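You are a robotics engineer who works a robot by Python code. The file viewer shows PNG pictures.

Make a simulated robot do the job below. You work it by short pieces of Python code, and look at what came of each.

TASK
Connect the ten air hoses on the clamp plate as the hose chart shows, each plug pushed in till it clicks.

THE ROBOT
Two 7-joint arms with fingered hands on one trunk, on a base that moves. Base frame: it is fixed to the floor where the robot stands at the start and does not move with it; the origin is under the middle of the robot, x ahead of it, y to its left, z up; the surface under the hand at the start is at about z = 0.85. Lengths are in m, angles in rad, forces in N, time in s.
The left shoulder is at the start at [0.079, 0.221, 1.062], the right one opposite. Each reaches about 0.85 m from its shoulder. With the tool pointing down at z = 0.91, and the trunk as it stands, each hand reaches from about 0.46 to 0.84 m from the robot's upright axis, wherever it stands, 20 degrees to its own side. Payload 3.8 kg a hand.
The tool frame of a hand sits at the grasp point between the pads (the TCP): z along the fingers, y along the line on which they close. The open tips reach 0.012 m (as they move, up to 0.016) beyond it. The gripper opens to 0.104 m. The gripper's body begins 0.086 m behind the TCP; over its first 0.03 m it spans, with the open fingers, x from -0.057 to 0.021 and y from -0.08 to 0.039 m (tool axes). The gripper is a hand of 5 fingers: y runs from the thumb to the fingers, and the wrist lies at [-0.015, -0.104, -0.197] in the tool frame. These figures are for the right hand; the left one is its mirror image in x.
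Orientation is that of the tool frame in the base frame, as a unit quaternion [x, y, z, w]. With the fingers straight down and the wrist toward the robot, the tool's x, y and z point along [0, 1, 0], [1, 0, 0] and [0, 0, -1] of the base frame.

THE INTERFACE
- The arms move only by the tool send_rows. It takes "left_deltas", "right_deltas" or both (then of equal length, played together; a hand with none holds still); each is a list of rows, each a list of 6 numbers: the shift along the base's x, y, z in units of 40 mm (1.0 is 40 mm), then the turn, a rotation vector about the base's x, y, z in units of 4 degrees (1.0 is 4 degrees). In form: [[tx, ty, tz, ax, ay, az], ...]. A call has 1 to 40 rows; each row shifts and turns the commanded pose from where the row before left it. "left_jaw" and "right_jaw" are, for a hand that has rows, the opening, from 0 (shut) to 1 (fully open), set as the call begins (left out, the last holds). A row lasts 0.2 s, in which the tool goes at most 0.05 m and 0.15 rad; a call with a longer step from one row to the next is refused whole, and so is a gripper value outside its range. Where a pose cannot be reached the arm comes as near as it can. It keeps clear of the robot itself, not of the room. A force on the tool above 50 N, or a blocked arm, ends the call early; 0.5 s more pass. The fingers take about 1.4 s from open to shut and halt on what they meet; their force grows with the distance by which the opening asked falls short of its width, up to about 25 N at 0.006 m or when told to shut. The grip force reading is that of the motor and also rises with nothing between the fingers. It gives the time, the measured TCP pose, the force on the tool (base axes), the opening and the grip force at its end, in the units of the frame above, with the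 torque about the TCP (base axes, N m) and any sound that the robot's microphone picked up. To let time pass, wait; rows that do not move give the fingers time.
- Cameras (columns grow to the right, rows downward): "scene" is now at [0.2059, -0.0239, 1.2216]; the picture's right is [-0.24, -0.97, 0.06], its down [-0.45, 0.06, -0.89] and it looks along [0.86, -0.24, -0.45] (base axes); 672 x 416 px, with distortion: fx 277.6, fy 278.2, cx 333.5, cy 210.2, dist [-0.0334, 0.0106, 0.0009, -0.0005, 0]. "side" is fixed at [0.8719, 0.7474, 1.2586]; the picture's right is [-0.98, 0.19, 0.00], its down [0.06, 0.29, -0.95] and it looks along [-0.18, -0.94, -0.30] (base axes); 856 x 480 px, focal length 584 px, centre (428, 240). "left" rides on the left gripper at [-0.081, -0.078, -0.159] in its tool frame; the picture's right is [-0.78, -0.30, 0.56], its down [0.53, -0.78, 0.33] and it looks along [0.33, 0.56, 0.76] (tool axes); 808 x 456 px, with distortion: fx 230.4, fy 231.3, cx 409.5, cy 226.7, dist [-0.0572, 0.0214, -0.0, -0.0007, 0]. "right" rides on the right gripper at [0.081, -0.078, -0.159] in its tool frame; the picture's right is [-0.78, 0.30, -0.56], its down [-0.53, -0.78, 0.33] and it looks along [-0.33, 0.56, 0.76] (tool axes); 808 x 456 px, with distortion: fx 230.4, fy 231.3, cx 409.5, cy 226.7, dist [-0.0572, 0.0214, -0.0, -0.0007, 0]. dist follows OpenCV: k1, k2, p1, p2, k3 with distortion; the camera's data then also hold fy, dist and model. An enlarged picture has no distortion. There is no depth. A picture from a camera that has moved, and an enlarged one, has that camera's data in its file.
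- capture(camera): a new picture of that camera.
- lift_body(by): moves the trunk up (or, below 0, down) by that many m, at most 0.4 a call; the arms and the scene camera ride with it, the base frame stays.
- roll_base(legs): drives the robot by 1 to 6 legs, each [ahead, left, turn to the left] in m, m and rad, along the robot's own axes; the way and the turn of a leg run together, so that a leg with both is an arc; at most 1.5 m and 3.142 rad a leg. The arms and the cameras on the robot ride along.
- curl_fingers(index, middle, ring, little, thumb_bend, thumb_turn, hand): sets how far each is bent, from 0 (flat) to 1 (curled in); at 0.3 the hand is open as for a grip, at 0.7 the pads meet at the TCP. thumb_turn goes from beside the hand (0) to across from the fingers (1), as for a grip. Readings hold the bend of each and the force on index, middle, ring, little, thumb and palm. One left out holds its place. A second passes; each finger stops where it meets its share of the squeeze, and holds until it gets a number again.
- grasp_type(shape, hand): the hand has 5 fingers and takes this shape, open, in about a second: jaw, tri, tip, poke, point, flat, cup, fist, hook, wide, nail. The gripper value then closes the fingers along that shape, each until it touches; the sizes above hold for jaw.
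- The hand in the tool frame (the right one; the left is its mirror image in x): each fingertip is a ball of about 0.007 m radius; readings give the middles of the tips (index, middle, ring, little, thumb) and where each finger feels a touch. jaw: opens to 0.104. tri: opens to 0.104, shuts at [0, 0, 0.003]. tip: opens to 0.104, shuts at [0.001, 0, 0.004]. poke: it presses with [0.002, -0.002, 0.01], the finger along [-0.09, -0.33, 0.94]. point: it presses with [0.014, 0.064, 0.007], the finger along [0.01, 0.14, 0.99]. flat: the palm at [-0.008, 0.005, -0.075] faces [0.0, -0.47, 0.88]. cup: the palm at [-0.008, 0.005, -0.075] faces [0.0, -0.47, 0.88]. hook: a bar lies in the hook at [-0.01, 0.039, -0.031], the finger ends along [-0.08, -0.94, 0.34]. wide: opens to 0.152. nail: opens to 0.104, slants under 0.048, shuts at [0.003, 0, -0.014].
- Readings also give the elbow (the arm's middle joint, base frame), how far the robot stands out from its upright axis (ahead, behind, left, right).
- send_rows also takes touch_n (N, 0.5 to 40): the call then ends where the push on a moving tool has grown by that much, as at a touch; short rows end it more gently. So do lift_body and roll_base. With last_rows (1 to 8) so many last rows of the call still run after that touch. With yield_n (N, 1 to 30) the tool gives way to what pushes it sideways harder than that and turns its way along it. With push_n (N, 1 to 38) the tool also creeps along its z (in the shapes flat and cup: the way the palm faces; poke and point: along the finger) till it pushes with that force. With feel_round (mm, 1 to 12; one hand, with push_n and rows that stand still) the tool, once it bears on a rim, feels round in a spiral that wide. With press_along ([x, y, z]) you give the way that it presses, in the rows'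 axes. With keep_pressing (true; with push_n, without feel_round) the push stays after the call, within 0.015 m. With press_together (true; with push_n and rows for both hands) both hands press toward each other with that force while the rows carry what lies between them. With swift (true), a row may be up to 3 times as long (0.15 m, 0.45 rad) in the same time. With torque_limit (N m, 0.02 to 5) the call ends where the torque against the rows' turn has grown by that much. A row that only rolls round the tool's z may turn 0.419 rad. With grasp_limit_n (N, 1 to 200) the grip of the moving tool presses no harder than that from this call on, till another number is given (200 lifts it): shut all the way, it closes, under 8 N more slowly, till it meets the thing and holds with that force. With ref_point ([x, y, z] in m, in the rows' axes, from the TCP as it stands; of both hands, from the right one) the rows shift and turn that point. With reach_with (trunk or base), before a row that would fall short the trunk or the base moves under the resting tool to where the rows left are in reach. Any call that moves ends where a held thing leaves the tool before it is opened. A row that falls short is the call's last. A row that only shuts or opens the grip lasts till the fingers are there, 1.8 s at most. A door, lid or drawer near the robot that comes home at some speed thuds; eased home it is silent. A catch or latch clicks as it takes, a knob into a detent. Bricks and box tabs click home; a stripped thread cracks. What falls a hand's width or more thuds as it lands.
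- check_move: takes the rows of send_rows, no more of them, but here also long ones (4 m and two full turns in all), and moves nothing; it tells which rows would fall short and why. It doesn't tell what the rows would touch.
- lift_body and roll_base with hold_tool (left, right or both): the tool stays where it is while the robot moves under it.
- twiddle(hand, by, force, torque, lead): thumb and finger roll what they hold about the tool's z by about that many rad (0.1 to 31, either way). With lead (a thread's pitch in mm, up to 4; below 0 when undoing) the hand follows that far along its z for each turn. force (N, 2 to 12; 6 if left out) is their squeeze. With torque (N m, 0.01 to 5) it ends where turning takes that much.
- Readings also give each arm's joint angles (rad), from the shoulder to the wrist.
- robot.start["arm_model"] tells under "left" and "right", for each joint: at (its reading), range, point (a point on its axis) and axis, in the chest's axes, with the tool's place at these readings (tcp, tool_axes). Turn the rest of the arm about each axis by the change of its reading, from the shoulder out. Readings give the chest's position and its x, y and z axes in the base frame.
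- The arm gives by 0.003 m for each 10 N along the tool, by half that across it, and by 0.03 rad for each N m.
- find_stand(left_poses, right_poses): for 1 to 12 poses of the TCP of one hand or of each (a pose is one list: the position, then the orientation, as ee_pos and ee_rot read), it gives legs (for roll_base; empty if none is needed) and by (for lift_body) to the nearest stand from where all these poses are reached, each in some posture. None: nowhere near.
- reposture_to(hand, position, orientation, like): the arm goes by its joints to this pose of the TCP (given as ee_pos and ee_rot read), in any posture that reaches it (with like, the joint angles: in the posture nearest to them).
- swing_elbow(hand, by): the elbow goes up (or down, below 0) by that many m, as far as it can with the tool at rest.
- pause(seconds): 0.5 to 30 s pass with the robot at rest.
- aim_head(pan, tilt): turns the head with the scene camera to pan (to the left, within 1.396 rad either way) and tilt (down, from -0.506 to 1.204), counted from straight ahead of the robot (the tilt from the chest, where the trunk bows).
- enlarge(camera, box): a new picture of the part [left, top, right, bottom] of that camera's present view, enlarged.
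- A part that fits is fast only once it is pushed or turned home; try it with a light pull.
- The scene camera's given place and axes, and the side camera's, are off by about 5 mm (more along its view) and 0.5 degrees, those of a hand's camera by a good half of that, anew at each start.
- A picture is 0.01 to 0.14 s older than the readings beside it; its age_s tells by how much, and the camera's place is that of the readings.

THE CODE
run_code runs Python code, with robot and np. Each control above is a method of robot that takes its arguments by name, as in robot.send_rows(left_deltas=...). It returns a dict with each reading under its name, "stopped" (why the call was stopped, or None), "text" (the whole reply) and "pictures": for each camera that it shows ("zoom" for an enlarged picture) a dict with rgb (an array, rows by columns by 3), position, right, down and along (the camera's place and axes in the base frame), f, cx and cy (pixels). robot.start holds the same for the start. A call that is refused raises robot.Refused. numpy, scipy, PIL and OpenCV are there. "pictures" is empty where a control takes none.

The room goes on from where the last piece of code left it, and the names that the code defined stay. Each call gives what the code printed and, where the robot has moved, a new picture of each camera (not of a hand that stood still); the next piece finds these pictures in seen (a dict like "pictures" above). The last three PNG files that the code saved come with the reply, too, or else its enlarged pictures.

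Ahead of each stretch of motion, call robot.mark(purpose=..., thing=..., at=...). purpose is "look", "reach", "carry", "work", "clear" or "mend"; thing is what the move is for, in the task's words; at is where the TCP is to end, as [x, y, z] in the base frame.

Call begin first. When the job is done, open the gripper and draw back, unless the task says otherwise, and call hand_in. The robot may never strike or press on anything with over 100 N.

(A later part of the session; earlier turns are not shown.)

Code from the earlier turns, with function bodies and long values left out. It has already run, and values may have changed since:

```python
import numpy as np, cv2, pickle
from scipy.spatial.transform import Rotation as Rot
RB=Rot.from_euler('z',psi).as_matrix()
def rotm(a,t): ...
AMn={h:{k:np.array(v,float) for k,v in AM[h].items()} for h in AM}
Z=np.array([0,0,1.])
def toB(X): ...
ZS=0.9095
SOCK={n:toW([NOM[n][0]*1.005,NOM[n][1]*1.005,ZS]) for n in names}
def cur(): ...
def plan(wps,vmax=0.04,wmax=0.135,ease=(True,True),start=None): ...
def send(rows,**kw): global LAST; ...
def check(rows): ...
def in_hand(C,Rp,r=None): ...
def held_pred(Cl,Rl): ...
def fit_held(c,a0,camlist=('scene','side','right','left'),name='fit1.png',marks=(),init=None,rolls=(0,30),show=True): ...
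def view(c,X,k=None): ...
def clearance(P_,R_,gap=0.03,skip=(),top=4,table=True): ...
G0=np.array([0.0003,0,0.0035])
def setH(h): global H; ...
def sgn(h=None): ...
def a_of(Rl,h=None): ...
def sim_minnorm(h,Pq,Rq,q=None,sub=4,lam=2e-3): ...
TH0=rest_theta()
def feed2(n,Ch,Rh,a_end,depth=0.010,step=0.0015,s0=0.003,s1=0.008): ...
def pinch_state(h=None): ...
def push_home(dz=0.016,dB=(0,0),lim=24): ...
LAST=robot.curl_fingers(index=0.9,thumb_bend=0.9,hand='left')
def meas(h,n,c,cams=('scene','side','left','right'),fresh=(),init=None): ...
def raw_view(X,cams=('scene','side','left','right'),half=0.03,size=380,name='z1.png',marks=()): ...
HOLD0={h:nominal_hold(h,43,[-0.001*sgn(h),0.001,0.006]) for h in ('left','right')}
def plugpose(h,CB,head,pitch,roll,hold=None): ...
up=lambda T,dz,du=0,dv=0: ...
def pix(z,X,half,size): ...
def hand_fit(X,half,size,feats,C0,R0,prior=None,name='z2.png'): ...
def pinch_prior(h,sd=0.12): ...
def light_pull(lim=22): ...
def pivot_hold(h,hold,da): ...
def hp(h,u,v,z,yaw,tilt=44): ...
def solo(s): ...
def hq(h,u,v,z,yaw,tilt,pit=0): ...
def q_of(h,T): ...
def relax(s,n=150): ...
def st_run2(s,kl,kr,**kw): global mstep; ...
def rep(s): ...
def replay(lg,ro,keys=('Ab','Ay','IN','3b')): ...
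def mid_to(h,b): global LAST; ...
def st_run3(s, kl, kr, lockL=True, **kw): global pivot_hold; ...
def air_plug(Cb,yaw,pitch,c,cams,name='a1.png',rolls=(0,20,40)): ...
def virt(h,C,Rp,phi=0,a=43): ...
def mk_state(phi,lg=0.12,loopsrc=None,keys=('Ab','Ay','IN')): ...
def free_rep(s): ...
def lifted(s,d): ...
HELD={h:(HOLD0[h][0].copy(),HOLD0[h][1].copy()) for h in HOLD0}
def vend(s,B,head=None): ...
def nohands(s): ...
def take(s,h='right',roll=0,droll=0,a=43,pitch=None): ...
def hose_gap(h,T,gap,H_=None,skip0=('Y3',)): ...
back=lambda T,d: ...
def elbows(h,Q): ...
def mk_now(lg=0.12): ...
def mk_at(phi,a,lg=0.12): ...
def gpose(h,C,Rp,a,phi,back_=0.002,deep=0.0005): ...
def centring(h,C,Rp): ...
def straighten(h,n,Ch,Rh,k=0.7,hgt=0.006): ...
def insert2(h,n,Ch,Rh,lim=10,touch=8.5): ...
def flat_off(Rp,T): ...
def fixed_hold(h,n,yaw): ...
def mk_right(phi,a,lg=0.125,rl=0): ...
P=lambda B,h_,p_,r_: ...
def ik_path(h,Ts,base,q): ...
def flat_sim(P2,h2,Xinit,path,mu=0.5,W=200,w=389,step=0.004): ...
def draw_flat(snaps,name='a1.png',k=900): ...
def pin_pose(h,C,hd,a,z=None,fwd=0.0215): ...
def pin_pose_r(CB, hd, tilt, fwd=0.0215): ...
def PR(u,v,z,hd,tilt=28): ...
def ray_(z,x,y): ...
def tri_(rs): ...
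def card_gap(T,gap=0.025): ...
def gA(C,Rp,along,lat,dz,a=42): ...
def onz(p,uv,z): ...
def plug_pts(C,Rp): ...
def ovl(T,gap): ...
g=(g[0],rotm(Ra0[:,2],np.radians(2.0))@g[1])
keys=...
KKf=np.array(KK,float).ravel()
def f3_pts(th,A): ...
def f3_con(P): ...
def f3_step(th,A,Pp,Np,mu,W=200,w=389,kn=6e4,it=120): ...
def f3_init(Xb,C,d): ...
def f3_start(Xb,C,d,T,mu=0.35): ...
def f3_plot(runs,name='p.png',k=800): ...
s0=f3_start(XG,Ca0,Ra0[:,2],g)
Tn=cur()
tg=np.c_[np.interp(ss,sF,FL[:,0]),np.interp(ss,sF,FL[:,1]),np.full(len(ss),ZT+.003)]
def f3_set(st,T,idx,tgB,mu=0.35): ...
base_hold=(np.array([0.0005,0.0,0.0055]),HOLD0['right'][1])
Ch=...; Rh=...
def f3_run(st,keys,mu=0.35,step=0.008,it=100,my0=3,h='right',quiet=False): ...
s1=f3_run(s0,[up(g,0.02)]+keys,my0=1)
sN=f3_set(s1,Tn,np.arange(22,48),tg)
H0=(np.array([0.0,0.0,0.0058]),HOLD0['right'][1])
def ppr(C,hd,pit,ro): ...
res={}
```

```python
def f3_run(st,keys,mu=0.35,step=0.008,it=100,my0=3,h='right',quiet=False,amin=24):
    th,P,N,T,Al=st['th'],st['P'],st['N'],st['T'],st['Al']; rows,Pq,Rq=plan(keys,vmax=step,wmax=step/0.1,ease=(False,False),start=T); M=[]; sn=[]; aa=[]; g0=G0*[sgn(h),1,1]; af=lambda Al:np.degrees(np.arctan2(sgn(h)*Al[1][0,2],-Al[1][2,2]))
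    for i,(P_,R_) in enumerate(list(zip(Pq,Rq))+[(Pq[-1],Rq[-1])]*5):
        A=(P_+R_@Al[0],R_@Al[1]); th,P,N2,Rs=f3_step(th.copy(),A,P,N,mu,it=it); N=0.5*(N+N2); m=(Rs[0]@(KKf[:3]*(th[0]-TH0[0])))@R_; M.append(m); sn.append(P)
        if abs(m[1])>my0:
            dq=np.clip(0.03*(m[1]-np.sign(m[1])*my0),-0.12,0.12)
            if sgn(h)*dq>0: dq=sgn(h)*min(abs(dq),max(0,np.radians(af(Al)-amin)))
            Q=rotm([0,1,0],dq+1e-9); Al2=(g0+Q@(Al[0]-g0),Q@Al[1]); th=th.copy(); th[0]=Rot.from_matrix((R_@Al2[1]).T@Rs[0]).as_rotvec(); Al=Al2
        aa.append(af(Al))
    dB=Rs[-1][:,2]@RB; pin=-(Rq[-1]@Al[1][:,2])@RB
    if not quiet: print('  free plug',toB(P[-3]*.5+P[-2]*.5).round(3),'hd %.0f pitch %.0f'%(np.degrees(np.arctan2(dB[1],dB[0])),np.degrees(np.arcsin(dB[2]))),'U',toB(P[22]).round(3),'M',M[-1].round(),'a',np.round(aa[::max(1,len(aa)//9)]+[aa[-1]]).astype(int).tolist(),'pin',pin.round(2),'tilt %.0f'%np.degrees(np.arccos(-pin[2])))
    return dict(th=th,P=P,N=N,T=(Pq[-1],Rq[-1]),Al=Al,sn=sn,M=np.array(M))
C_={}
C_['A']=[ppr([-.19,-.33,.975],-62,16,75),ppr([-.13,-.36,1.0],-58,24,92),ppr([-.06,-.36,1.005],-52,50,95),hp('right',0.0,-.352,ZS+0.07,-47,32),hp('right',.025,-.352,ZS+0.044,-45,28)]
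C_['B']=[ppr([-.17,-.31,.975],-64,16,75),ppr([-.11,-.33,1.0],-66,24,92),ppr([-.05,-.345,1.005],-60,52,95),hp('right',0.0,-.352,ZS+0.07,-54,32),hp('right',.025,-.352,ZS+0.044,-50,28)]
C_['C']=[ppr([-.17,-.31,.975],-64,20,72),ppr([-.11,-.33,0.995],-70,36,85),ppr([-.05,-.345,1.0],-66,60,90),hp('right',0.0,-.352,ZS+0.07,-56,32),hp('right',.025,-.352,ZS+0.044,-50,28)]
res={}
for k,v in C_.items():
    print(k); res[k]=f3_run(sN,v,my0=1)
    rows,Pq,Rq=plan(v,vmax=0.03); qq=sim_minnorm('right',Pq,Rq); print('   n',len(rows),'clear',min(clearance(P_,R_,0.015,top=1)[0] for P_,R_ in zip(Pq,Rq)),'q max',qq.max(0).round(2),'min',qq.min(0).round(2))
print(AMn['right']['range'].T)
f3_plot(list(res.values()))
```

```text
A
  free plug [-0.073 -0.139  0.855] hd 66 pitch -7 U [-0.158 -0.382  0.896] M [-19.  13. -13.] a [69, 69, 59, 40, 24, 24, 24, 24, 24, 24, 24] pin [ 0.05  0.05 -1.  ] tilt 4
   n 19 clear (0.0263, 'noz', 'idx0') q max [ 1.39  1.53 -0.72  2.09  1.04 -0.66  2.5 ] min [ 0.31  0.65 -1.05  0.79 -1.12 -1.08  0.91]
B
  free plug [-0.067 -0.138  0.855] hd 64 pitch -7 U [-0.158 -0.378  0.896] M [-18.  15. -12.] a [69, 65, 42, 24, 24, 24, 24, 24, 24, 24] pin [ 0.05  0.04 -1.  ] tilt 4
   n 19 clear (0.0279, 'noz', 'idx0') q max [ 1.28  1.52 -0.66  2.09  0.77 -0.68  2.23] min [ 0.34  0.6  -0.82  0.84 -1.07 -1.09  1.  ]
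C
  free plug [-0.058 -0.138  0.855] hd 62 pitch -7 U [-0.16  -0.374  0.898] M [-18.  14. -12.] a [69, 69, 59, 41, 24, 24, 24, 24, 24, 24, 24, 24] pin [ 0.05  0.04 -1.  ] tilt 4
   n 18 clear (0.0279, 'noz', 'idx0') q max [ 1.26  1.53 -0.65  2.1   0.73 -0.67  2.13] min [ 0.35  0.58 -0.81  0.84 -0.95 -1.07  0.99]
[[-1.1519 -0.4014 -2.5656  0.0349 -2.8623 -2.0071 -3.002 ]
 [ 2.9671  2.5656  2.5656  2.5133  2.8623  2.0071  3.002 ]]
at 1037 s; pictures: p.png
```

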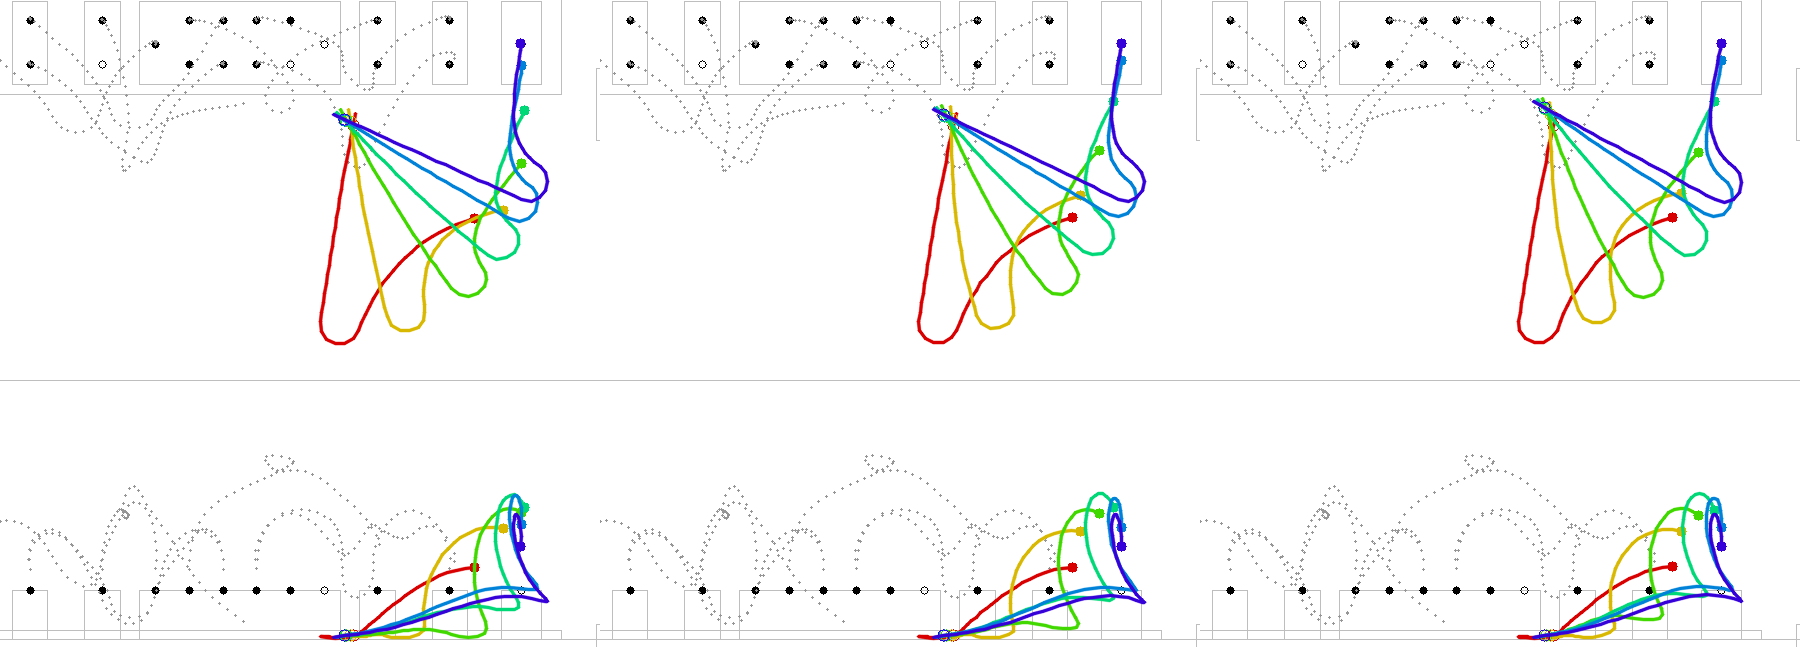

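```python
KG=[ppr([-.185,-.325,.975],-64,16,75),ppr([-.13,-.355,1.0],-63,24,92),ppr([-.06,-.36,1.005],-56,50,95),hp('right',0.0,-.352,ZS+0.07,-49,32),hp('right',.025,-.352,ZS+0.044,-46,28)]
rows,Pq,Rq=plan(KG[:2],vmax=0.028,wmax=0.12); c_=check(rows)
print([clearance(P_,R_,0.015,top=1)[0] for P_,R_ in zip(Pq,Rq)])
send(rows,jaw=0.0,grasp_limit_n=11); pinch_state(); print(toB(np.array(LAST['right_elbow'])))
sN2=f3_run(sN,KG[:2],my0=1); aM=np.degrees(np.arctan2(sN2['Al'][1][0,2],-sN2['Al'][1][2,2]))
best=None
for a0 in (25,40,55):
    hl=pivot_hold('right',base_hold,a0-43); Ch,Rh=fit_held('g',a0,camlist=('scene','side','right'),name='a%d.png'%a0,init=held_pred(*hl)); centring('right',Ch,Rh)
```

```text
10 rows: every row is in reach
right fingertips at the last pose, as now bent (base frame): [[0.615, -0.524, 1.01], [0.561, -0.493, 1.012], [0.546, -0.501, 1.007], [0.534, -0.505, 1.003], [0.612, -0.515, 0.99]]
[(0.0723, 'table', 'thT'), (0.0792, 'table', 'thT'), (0.0848, 'table', 'wristE'), (0.0769, 'table', 'wristE'), (0.0686, 'table', 'wristE'), (0.0636, 'table', 'wristE'), (0.0655, 'table', 'wristE'), (0.0663, 'table', 'wristE'), (0.0661, 'table', 'wristE'), (0.0657, 'table', 'wristE')]
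t 1039.3 stop: None | tcpB [-0.135  -0.3516  1.0005] F [-0.3 -0.3 -0.2] gap 0.0098 ff [4.8, 0.1, 0.0, 0.1, 4.9, 0.1] q [ 0.49  1.14 -0.81  1.83 -1.05 -1.09  2.39] []
   right pinch: tips dx 0.0022 dy 0.0235 dz 0.0011 force 4.8 4.9
[-0.6334 -0.3706  1.0484]
  free plug [-0.078 -0.138  0.854] hd 26 pitch -1 U [-0.301 -0.276  0.852] M [-17.   3. -11.] a [69, 69, 69, 66, 60, 53, 44, 34, 24, 24, 24, 24] pin [ 0.68 -0.63 -0.37] tilt 68
held: Cl [ 0.     -0.0037  0.0022] a 52.7 side -6.4 axisB [ 0.2375 -0.8297 -0.5051] tipB [-0.1268 -0.374   0.9824] grip at -0.0002 [19, 0, 15] [-0.1  0.1  0.  -0.   0.1 -0. ] 0.59
  plug centre from the tips (mm): outward -1.2 along pin -0.9 across -2.4
held: Cl [-0.0002 -0.0003  0.0063] a 35.5 side 10.4 axisB [ 0.5443 -0.808  -0.2254] tipB [-0.1141 -0.3761  0.9921] grip at -0.0029 [29, 0, 18] [-0.1 -0.1 -0.  -0.   0.1  0.1] 0.61
  plug centre from the tips (mm): outward 1.4 along pin 2.1 across 0.9
held: Cl [-0.002  -0.0019  0.0052] a 45.1 side 1.8 axisB [ 0.3838 -0.8426 -0.3778] tipB [-0.1204 -0.3777  0.9862] grip at -0.0032 [18, 0, 18] [ 0.1  0.1  0.  -0.  -0.1  0. ] 0.67
  plug centre from the tips (mm): outward -0.1 along pin 2.2 across -0.7
at 1047 s; pictures: scene, right, side, a25.png, a40.png, a55.png
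```

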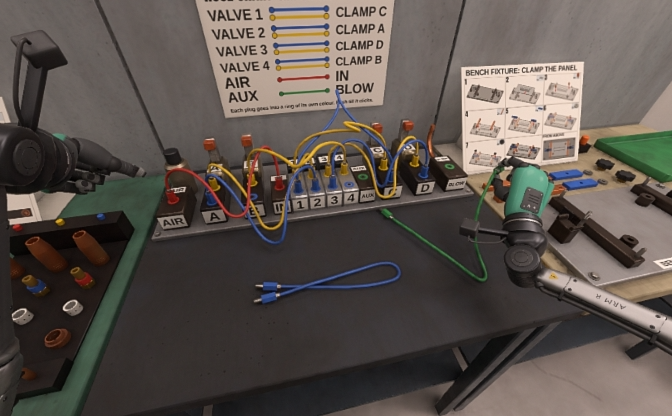

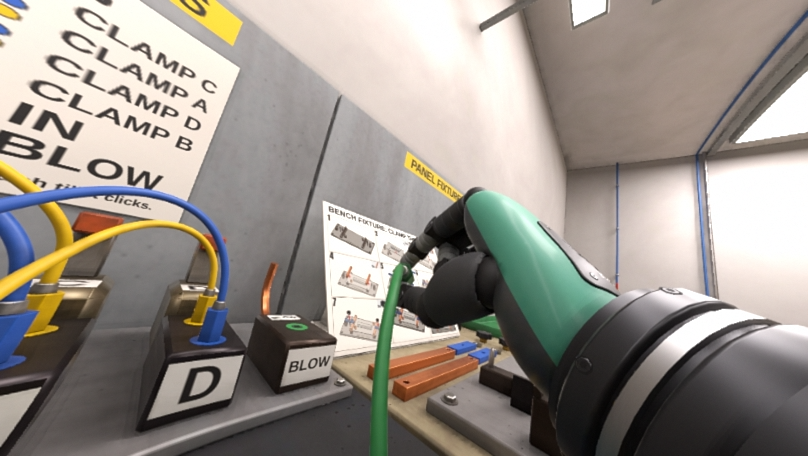

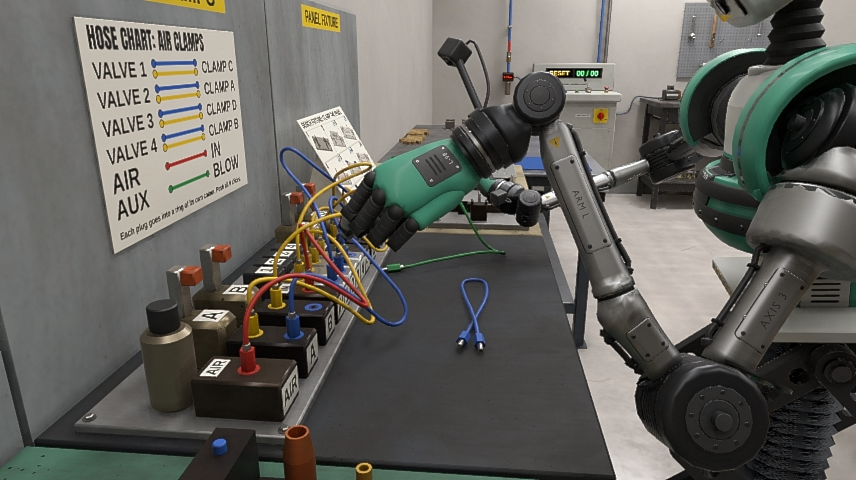

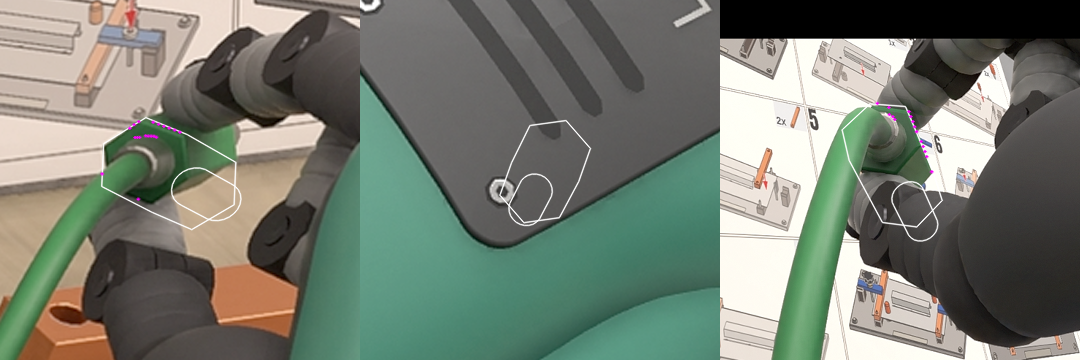

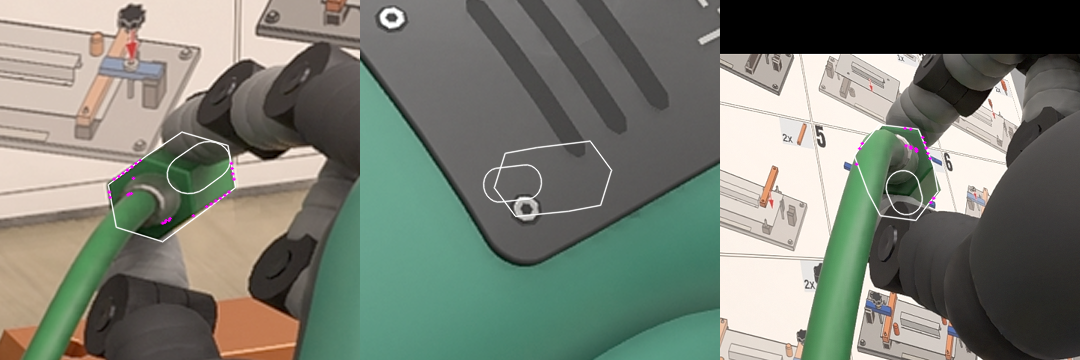

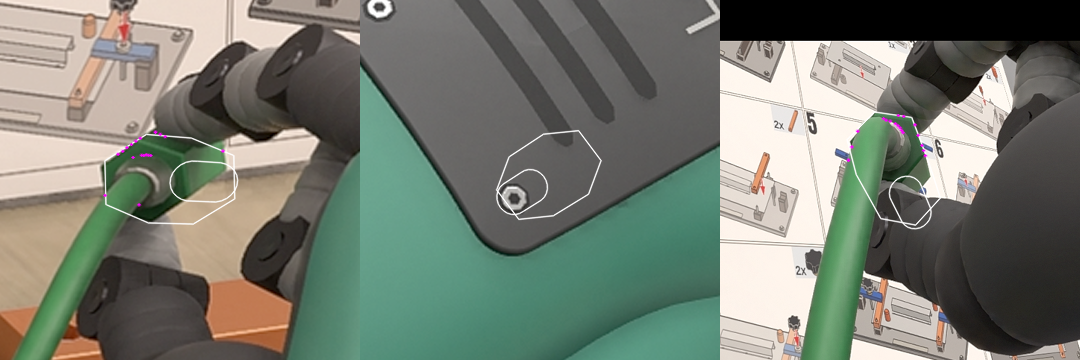

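```python
rows,Pq,Rq=plan(KG[2:],vmax=0.028,wmax=0.12)
send(rows+[[0]*6],jaw=0.0,grasp_limit_n=12); pinch_state()
for a0 in (22,36):
    hl=pivot_hold('right',base_hold,a0-43); Ch,Rh=fit_held('g',a0,camlist=('scene','right'),name='a%d.png'%a0,init=held_pred(*hl),marks=[(SOCK['BLOW'],0.004)]); print(((Ch+Rh[:,2]*0.028-SOCK['BLOW'])@RB).round(4))
raw_view(SOCK['BLOW']+Z*0.025,half=0.045,size=450,cams=('scene','side','left','right'))
```

```text
t 1053.8 stop: None | tcpB [ 0.0227 -0.3544  0.9574] F [ 0.1  0.9 -0.3] gap 0.0089 ff [5.9, 0.0, 0.0, 0.0, 5.6, 0.0] q [ 1.34  0.63 -0.94  0.81  0.94 -0.89  0.92] []
   right pinch: tips dx 0.0014 dy 0.0248 dz 0.0027 force 5.9 5.6
held: Cl [-0.0014 -0.0002  0.0102] a 23.8 side 10.5 axisB [ 0.1779 -0.0789 -0.9809] tipB [ 0.0301 -0.354   0.9202] grip at -0.0064 [39, 17] [-0.6 -0.2  0.8  0.2] 0.73
[ 0.0051 -0.002   0.0095]
held: Cl [-0.0016 -0.      0.0107] a 23.2 side 11.2 axisB [ 0.1933 -0.0804 -0.9778] tipB [ 0.0307 -0.3541  0.9198] grip at -0.0070 [41, 16] [-0.5 -0.2  0.6  0.1] 0.71
[ 0.0057 -0.0021  0.009 ]
at 1059 s; pictures: scene, right, side, a22.png, a36.png, z1.png
```

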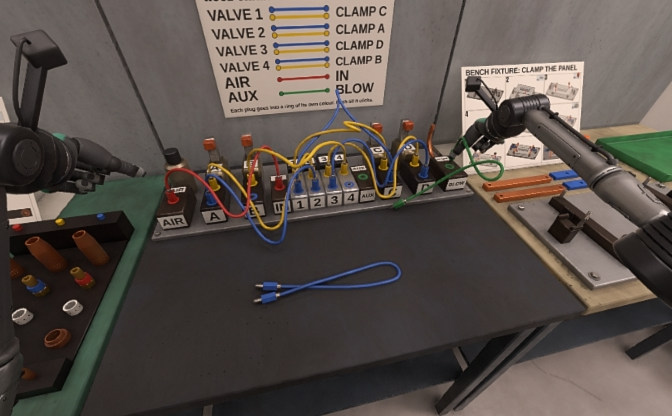

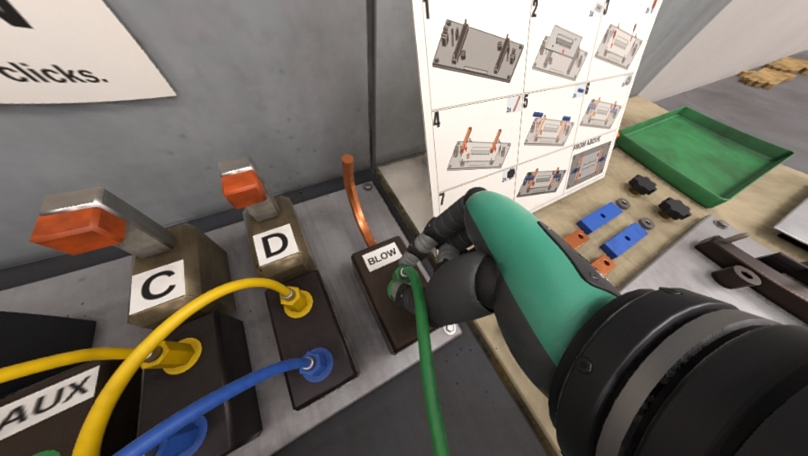

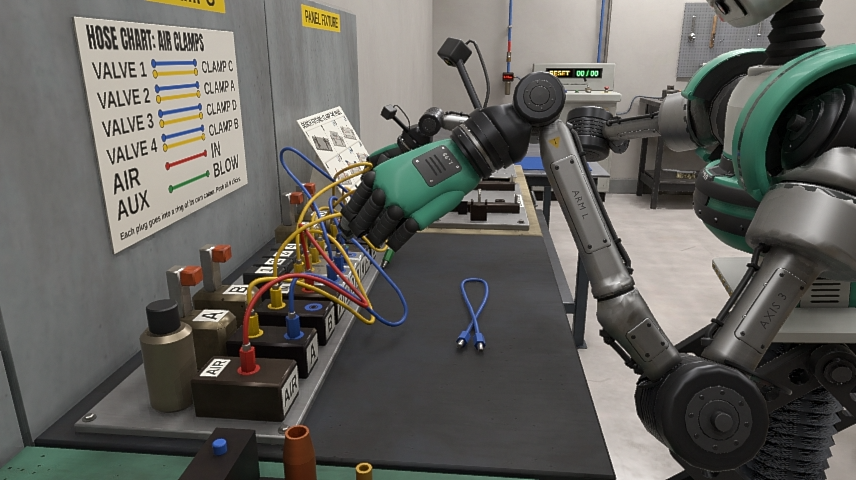

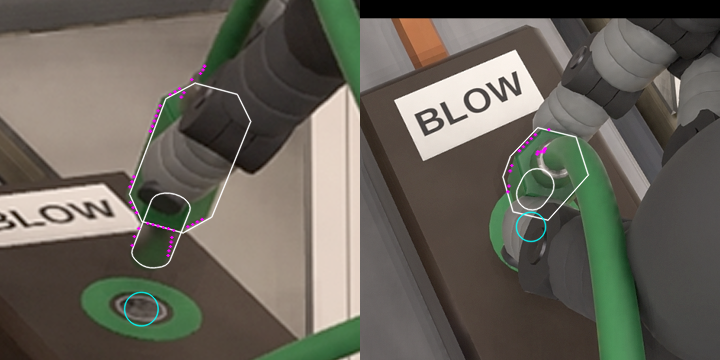

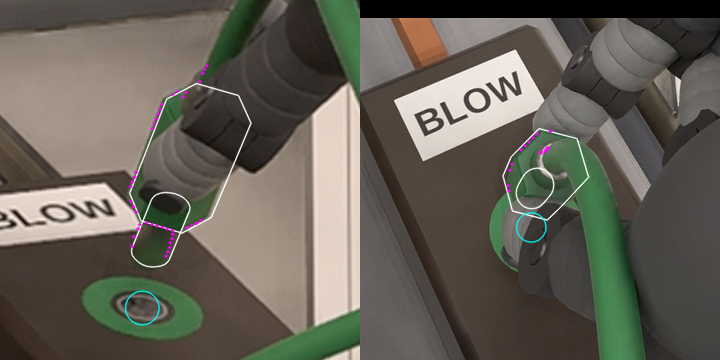

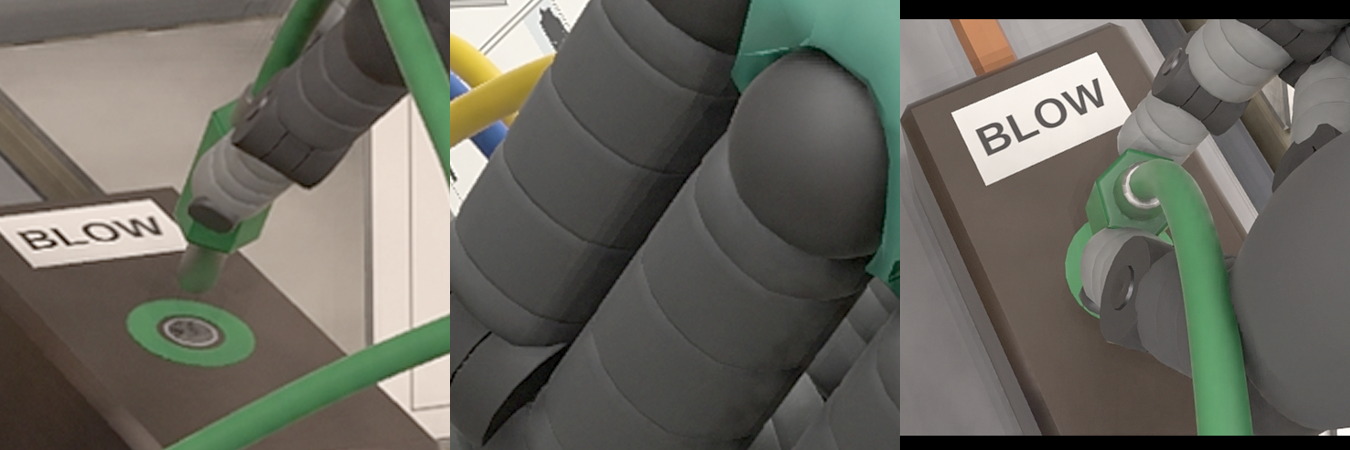

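```python
HELD['right']=in_hand(Ch,Rh)
T=straighten('right','BLOW',Ch,Rh,k=0.7,hgt=0.005); rows,Pq,Rq=plan([T],vmax=0.01,wmax=0.07); print(len(rows))
robot.mark(purpose='work',thing='green hose plug into BLOW',at=(SOCK['BLOW']+Z*0.018).tolist())
send(rows+[[0]*6],jaw=0.0,grasp_limit_n=12,touch_n=4); pinch_state()
Ch,Rh,off=meas('right','BLOW','g',cams=('scene','right'))
raw_view(SOCK['BLOW']+Z*0.012,half=0.028,size=500,cams=('scene','right'))
```

```text
4
t 1060.4 stop: None | tcpB [ 0.0222 -0.353   0.9568] F [ 0.6 -1.3 -0.2] gap 0.009 ff [6.0, 0.0, 0.1, 0.1, 5.7, 0.1] q [ 1.48  0.46 -0.92  0.44  1.02 -0.99  0.72] []
   right pinch: tips dx 0.0015 dy 0.0242 dz 0.0009 force 6.0 5.7
held: Cl [-0.0014 -0.0049  0.0102] a 23.1 side 7.1 axisB [ 0.0138  0.0314 -0.9994] tipB [ 0.0204 -0.3456  0.9198] grip at -0.0065 [40, 12] [ 0.3  0.1 -0.5  0. ] 0.77
  off [-0.0046  0.0064  0.009 ] tilt 2.0
at 1063 s; pictures: scene, right, side, right.png, z1.png
```

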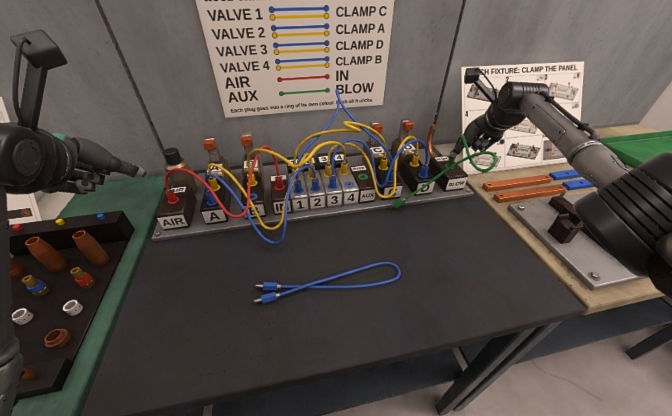

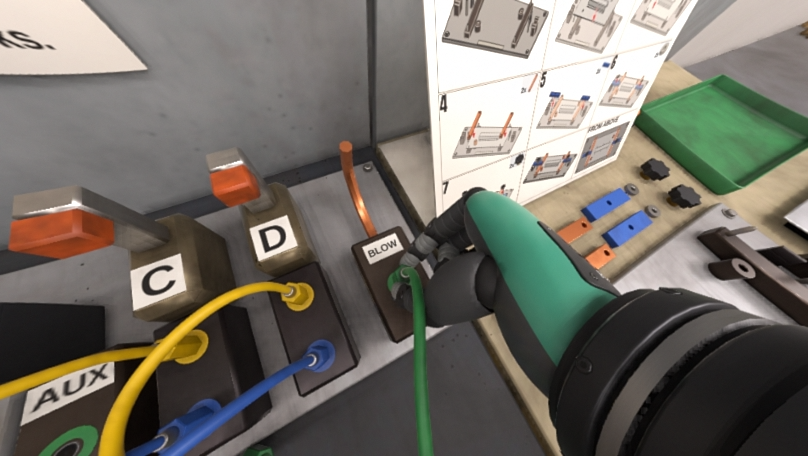

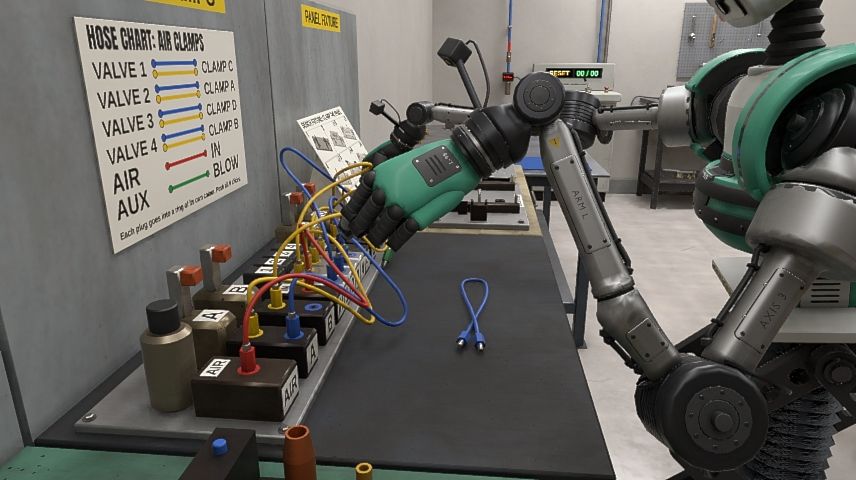

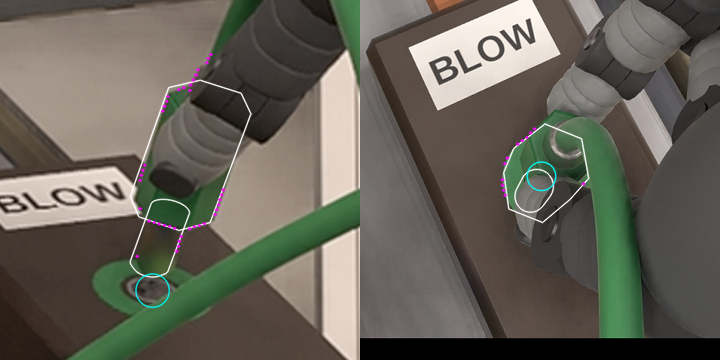

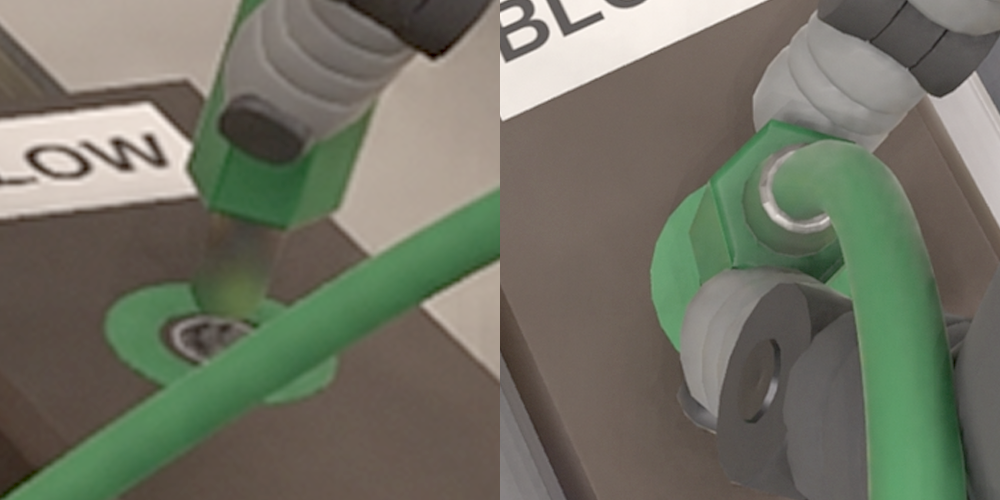

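```python
XV=SOCK['BLOW']+Z*0.024
raw_view(XV,half=0.026,size=750,cams=('scene','right'))
print(LAST['right_fingertips'],LAST.get('right_touch'))
```

```text
[[0.0009, 0.0094, 0.0039], [-0.0082, -0.0023, -0.0594], [-0.0256, -0.0042, -0.0655], [-0.037, -0.0059, -0.0698], [-0.0006, -0.0148, 0.003]] [[-0.0005, 0.0052, 0.0038], None, None, None, [-0.0001, -0.0088, 0.0024]]
at 1067 s; pictures: z1.png
```

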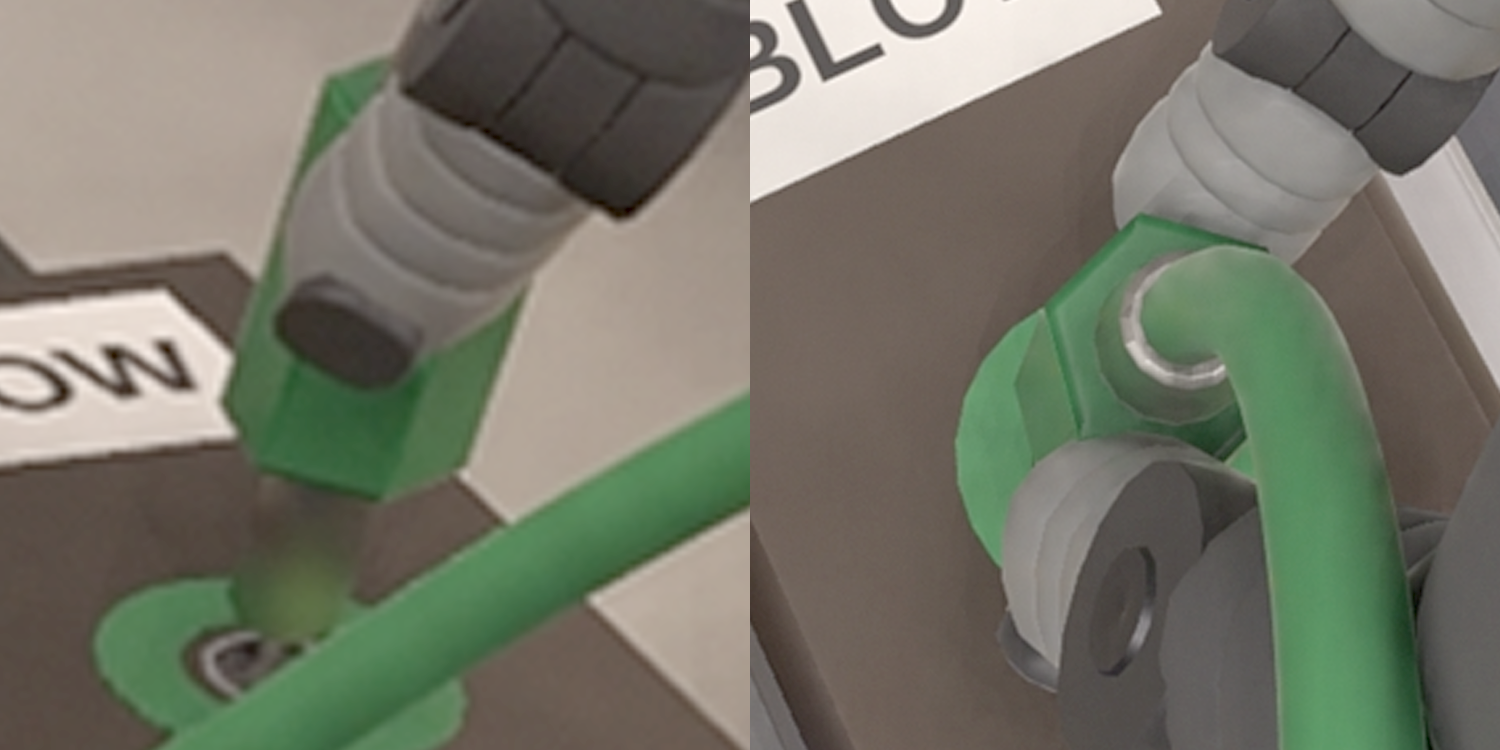

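```python
feats={'scene':dict(b=[(222,400),(248,465),(383,500),(470,465)],v=[(328,76)],tip=(292,615)),'right':dict(v=[(1140,213),(1044,310),(1085,437)],b=[(1015,380)],col=(1180,322))}
Ch,Rh=hand_fit(XV,0.026,750,feats,Ch,Rh,prior=pinch_prior('right'))
HELD['right']=in_hand(Ch,Rh); print(HELD['right'][0].round(4),a_of(HELD['right'][1],'right')); print('off',((Ch+Rh[:,2]*0.028-SOCK['BLOW'])@RB).round(4)); centring('right',Ch,Rh)
for k in ('scene','right'):
    z=view(k,XV); print(k,pix(z,XV,0.026,750)(np.array([SOCK['BLOW']])))
```

```text
cost 59.9 n 25 axisB [ 0.059  0.01  -0.998] tip sd [0.0004 0.0003 0.0002]
[-0.0036  0.001   0.0127] 21.99086851062597
off [-0.0002  0.0013  0.005 ]
  plug centre from the tips (mm): outward -0.8 along pin 10.5 across 3.7
scene [[278.7886 671.8991]]
right [[344.6613 442.2322]]
at 1072 s; pictures: z2.png
```

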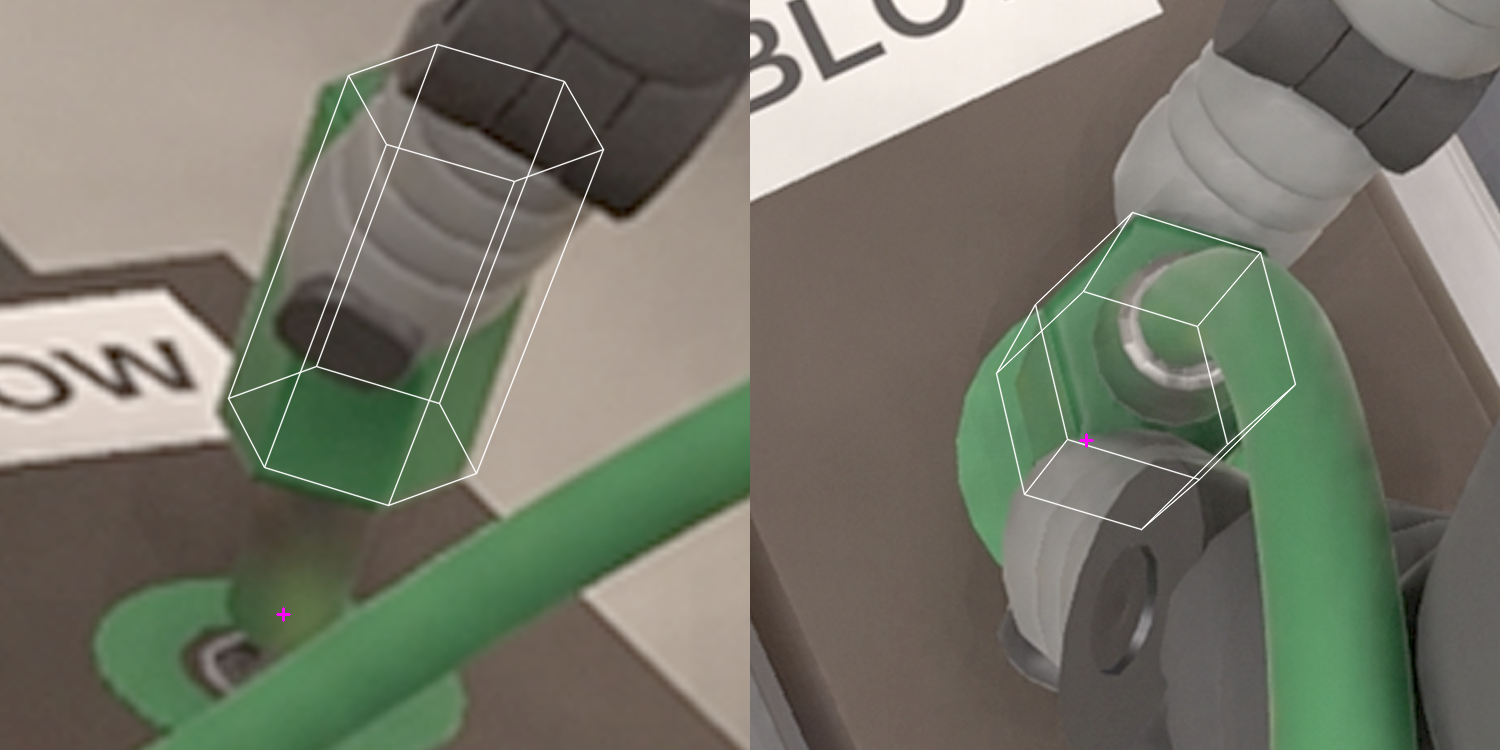

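```python
Ch=SOCK['BLOW']+RB@np.array([-0.0006,0.0010,0.0035])-Rh[:,2]*0.028
setH('right'); HELD['right']=in_hand(Ch,Rh)
rows,Ps=feed2('BLOW',Ch,Rh,33,depth=0.011); r=send(rows+[[0]*6]*2,touch_n=8.5,jaw=0.0,grasp_limit_n=12); pinch_state(); print('short',((cur()[0]-Ps[-1])@RB).round(4))
raw_view(SOCK['BLOW']+Z*0.016,half=0.028,size=560,cams=('scene','right'))
```

```text
hand tilt 24.9 -> 33.0 [(0.0268, 'noz', 'idx1'), (0.0259, 'BLOW', 'idxT'), (0.0231, 'BLOW', 'idxT'), (0.0202, 'BLOW', 'idxT')] seated [(0.0138, 'BLOW', 'idxT')]
t 1078.2 stop: None | tcpB [ 0.0234 -0.3558  0.9433] F [-0.3 -0.6  2.9] gap 0.0076 ff [12.8, 0.0, 0.1, 0.1, 12.8, 0.0] q [ 1.38  0.54 -0.85  0.56  1.08 -0.9   0.75] []
   right pinch: tips dx 0.0010 dy 0.0237 dz 0.0000 force 12.8 12.8
short [-0.0014 -0.0019  0.0011]
at 1078 s; pictures: scene, right, side, z1.png
```

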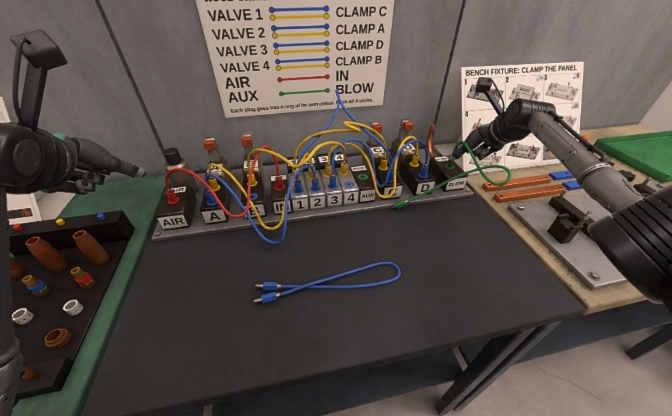

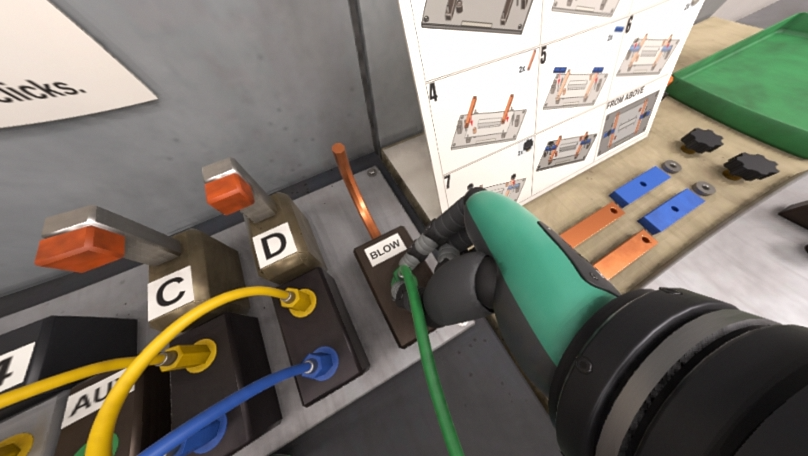

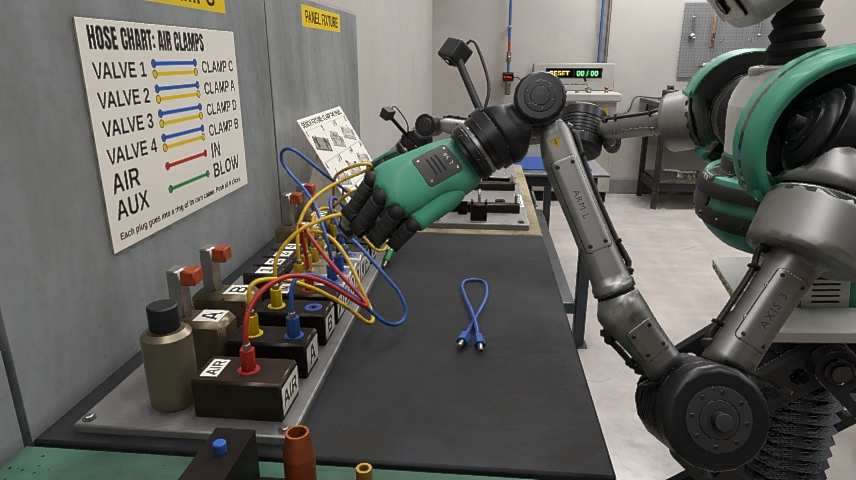

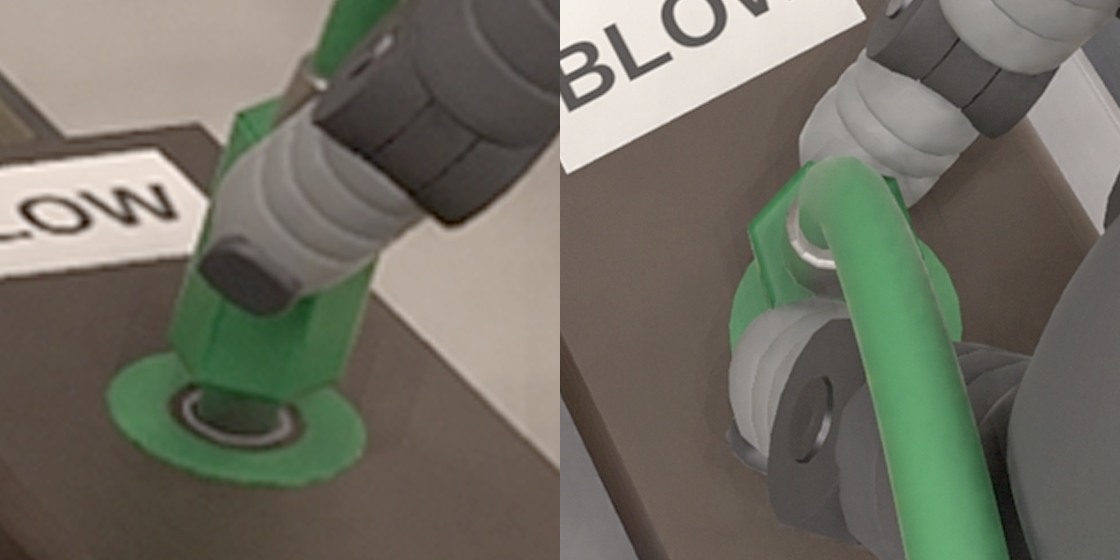

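```python
ok=push_home(dz=0.016,lim=22); print(ok,[l for l in LAST['text'].split('\n') if 'heard' in l])
raw_view(SOCK['BLOW']+Z*0.014,half=0.028,size=500,cams=('scene','right'),name='z2.png')
if ok:
    print(light_pull()); raw_view(SOCK['BLOW']+Z*0.014,half=0.028,size=500,cams=('scene','right'))
```

```text
t 1080.3 stop: None | tcpB [ 0.0233 -0.3556  0.9346] F [-2.1 -2.5 14.2] gap 0.0069 ff [24.2, 0.1, 0.0, 0.1, 24.1, 0.0] q [ 1.36  0.52 -0.84  0.53  1.09 -0.87  0.73] ['heard: snap']
   right pinch: tips dx 0.0006 dy 0.0234 dz 0.0000 force 24.2 24.1
True ['heard: snap']
t 1081.6 stop: None | tcpB [ 0.0236 -0.3558  0.9372] F [-1.7  1.  -2.7] gap 0.0064 ff [20.3, 0.0, 0.0, 0.0, 21.3, 0.0] q [ 1.37  0.53 -0.84  0.54  1.08 -0.9   0.74] []
  pull [-1.7  1.  -2.7]
True
at 1082 s; pictures: scene, right, side, z2.png, z1.png
```

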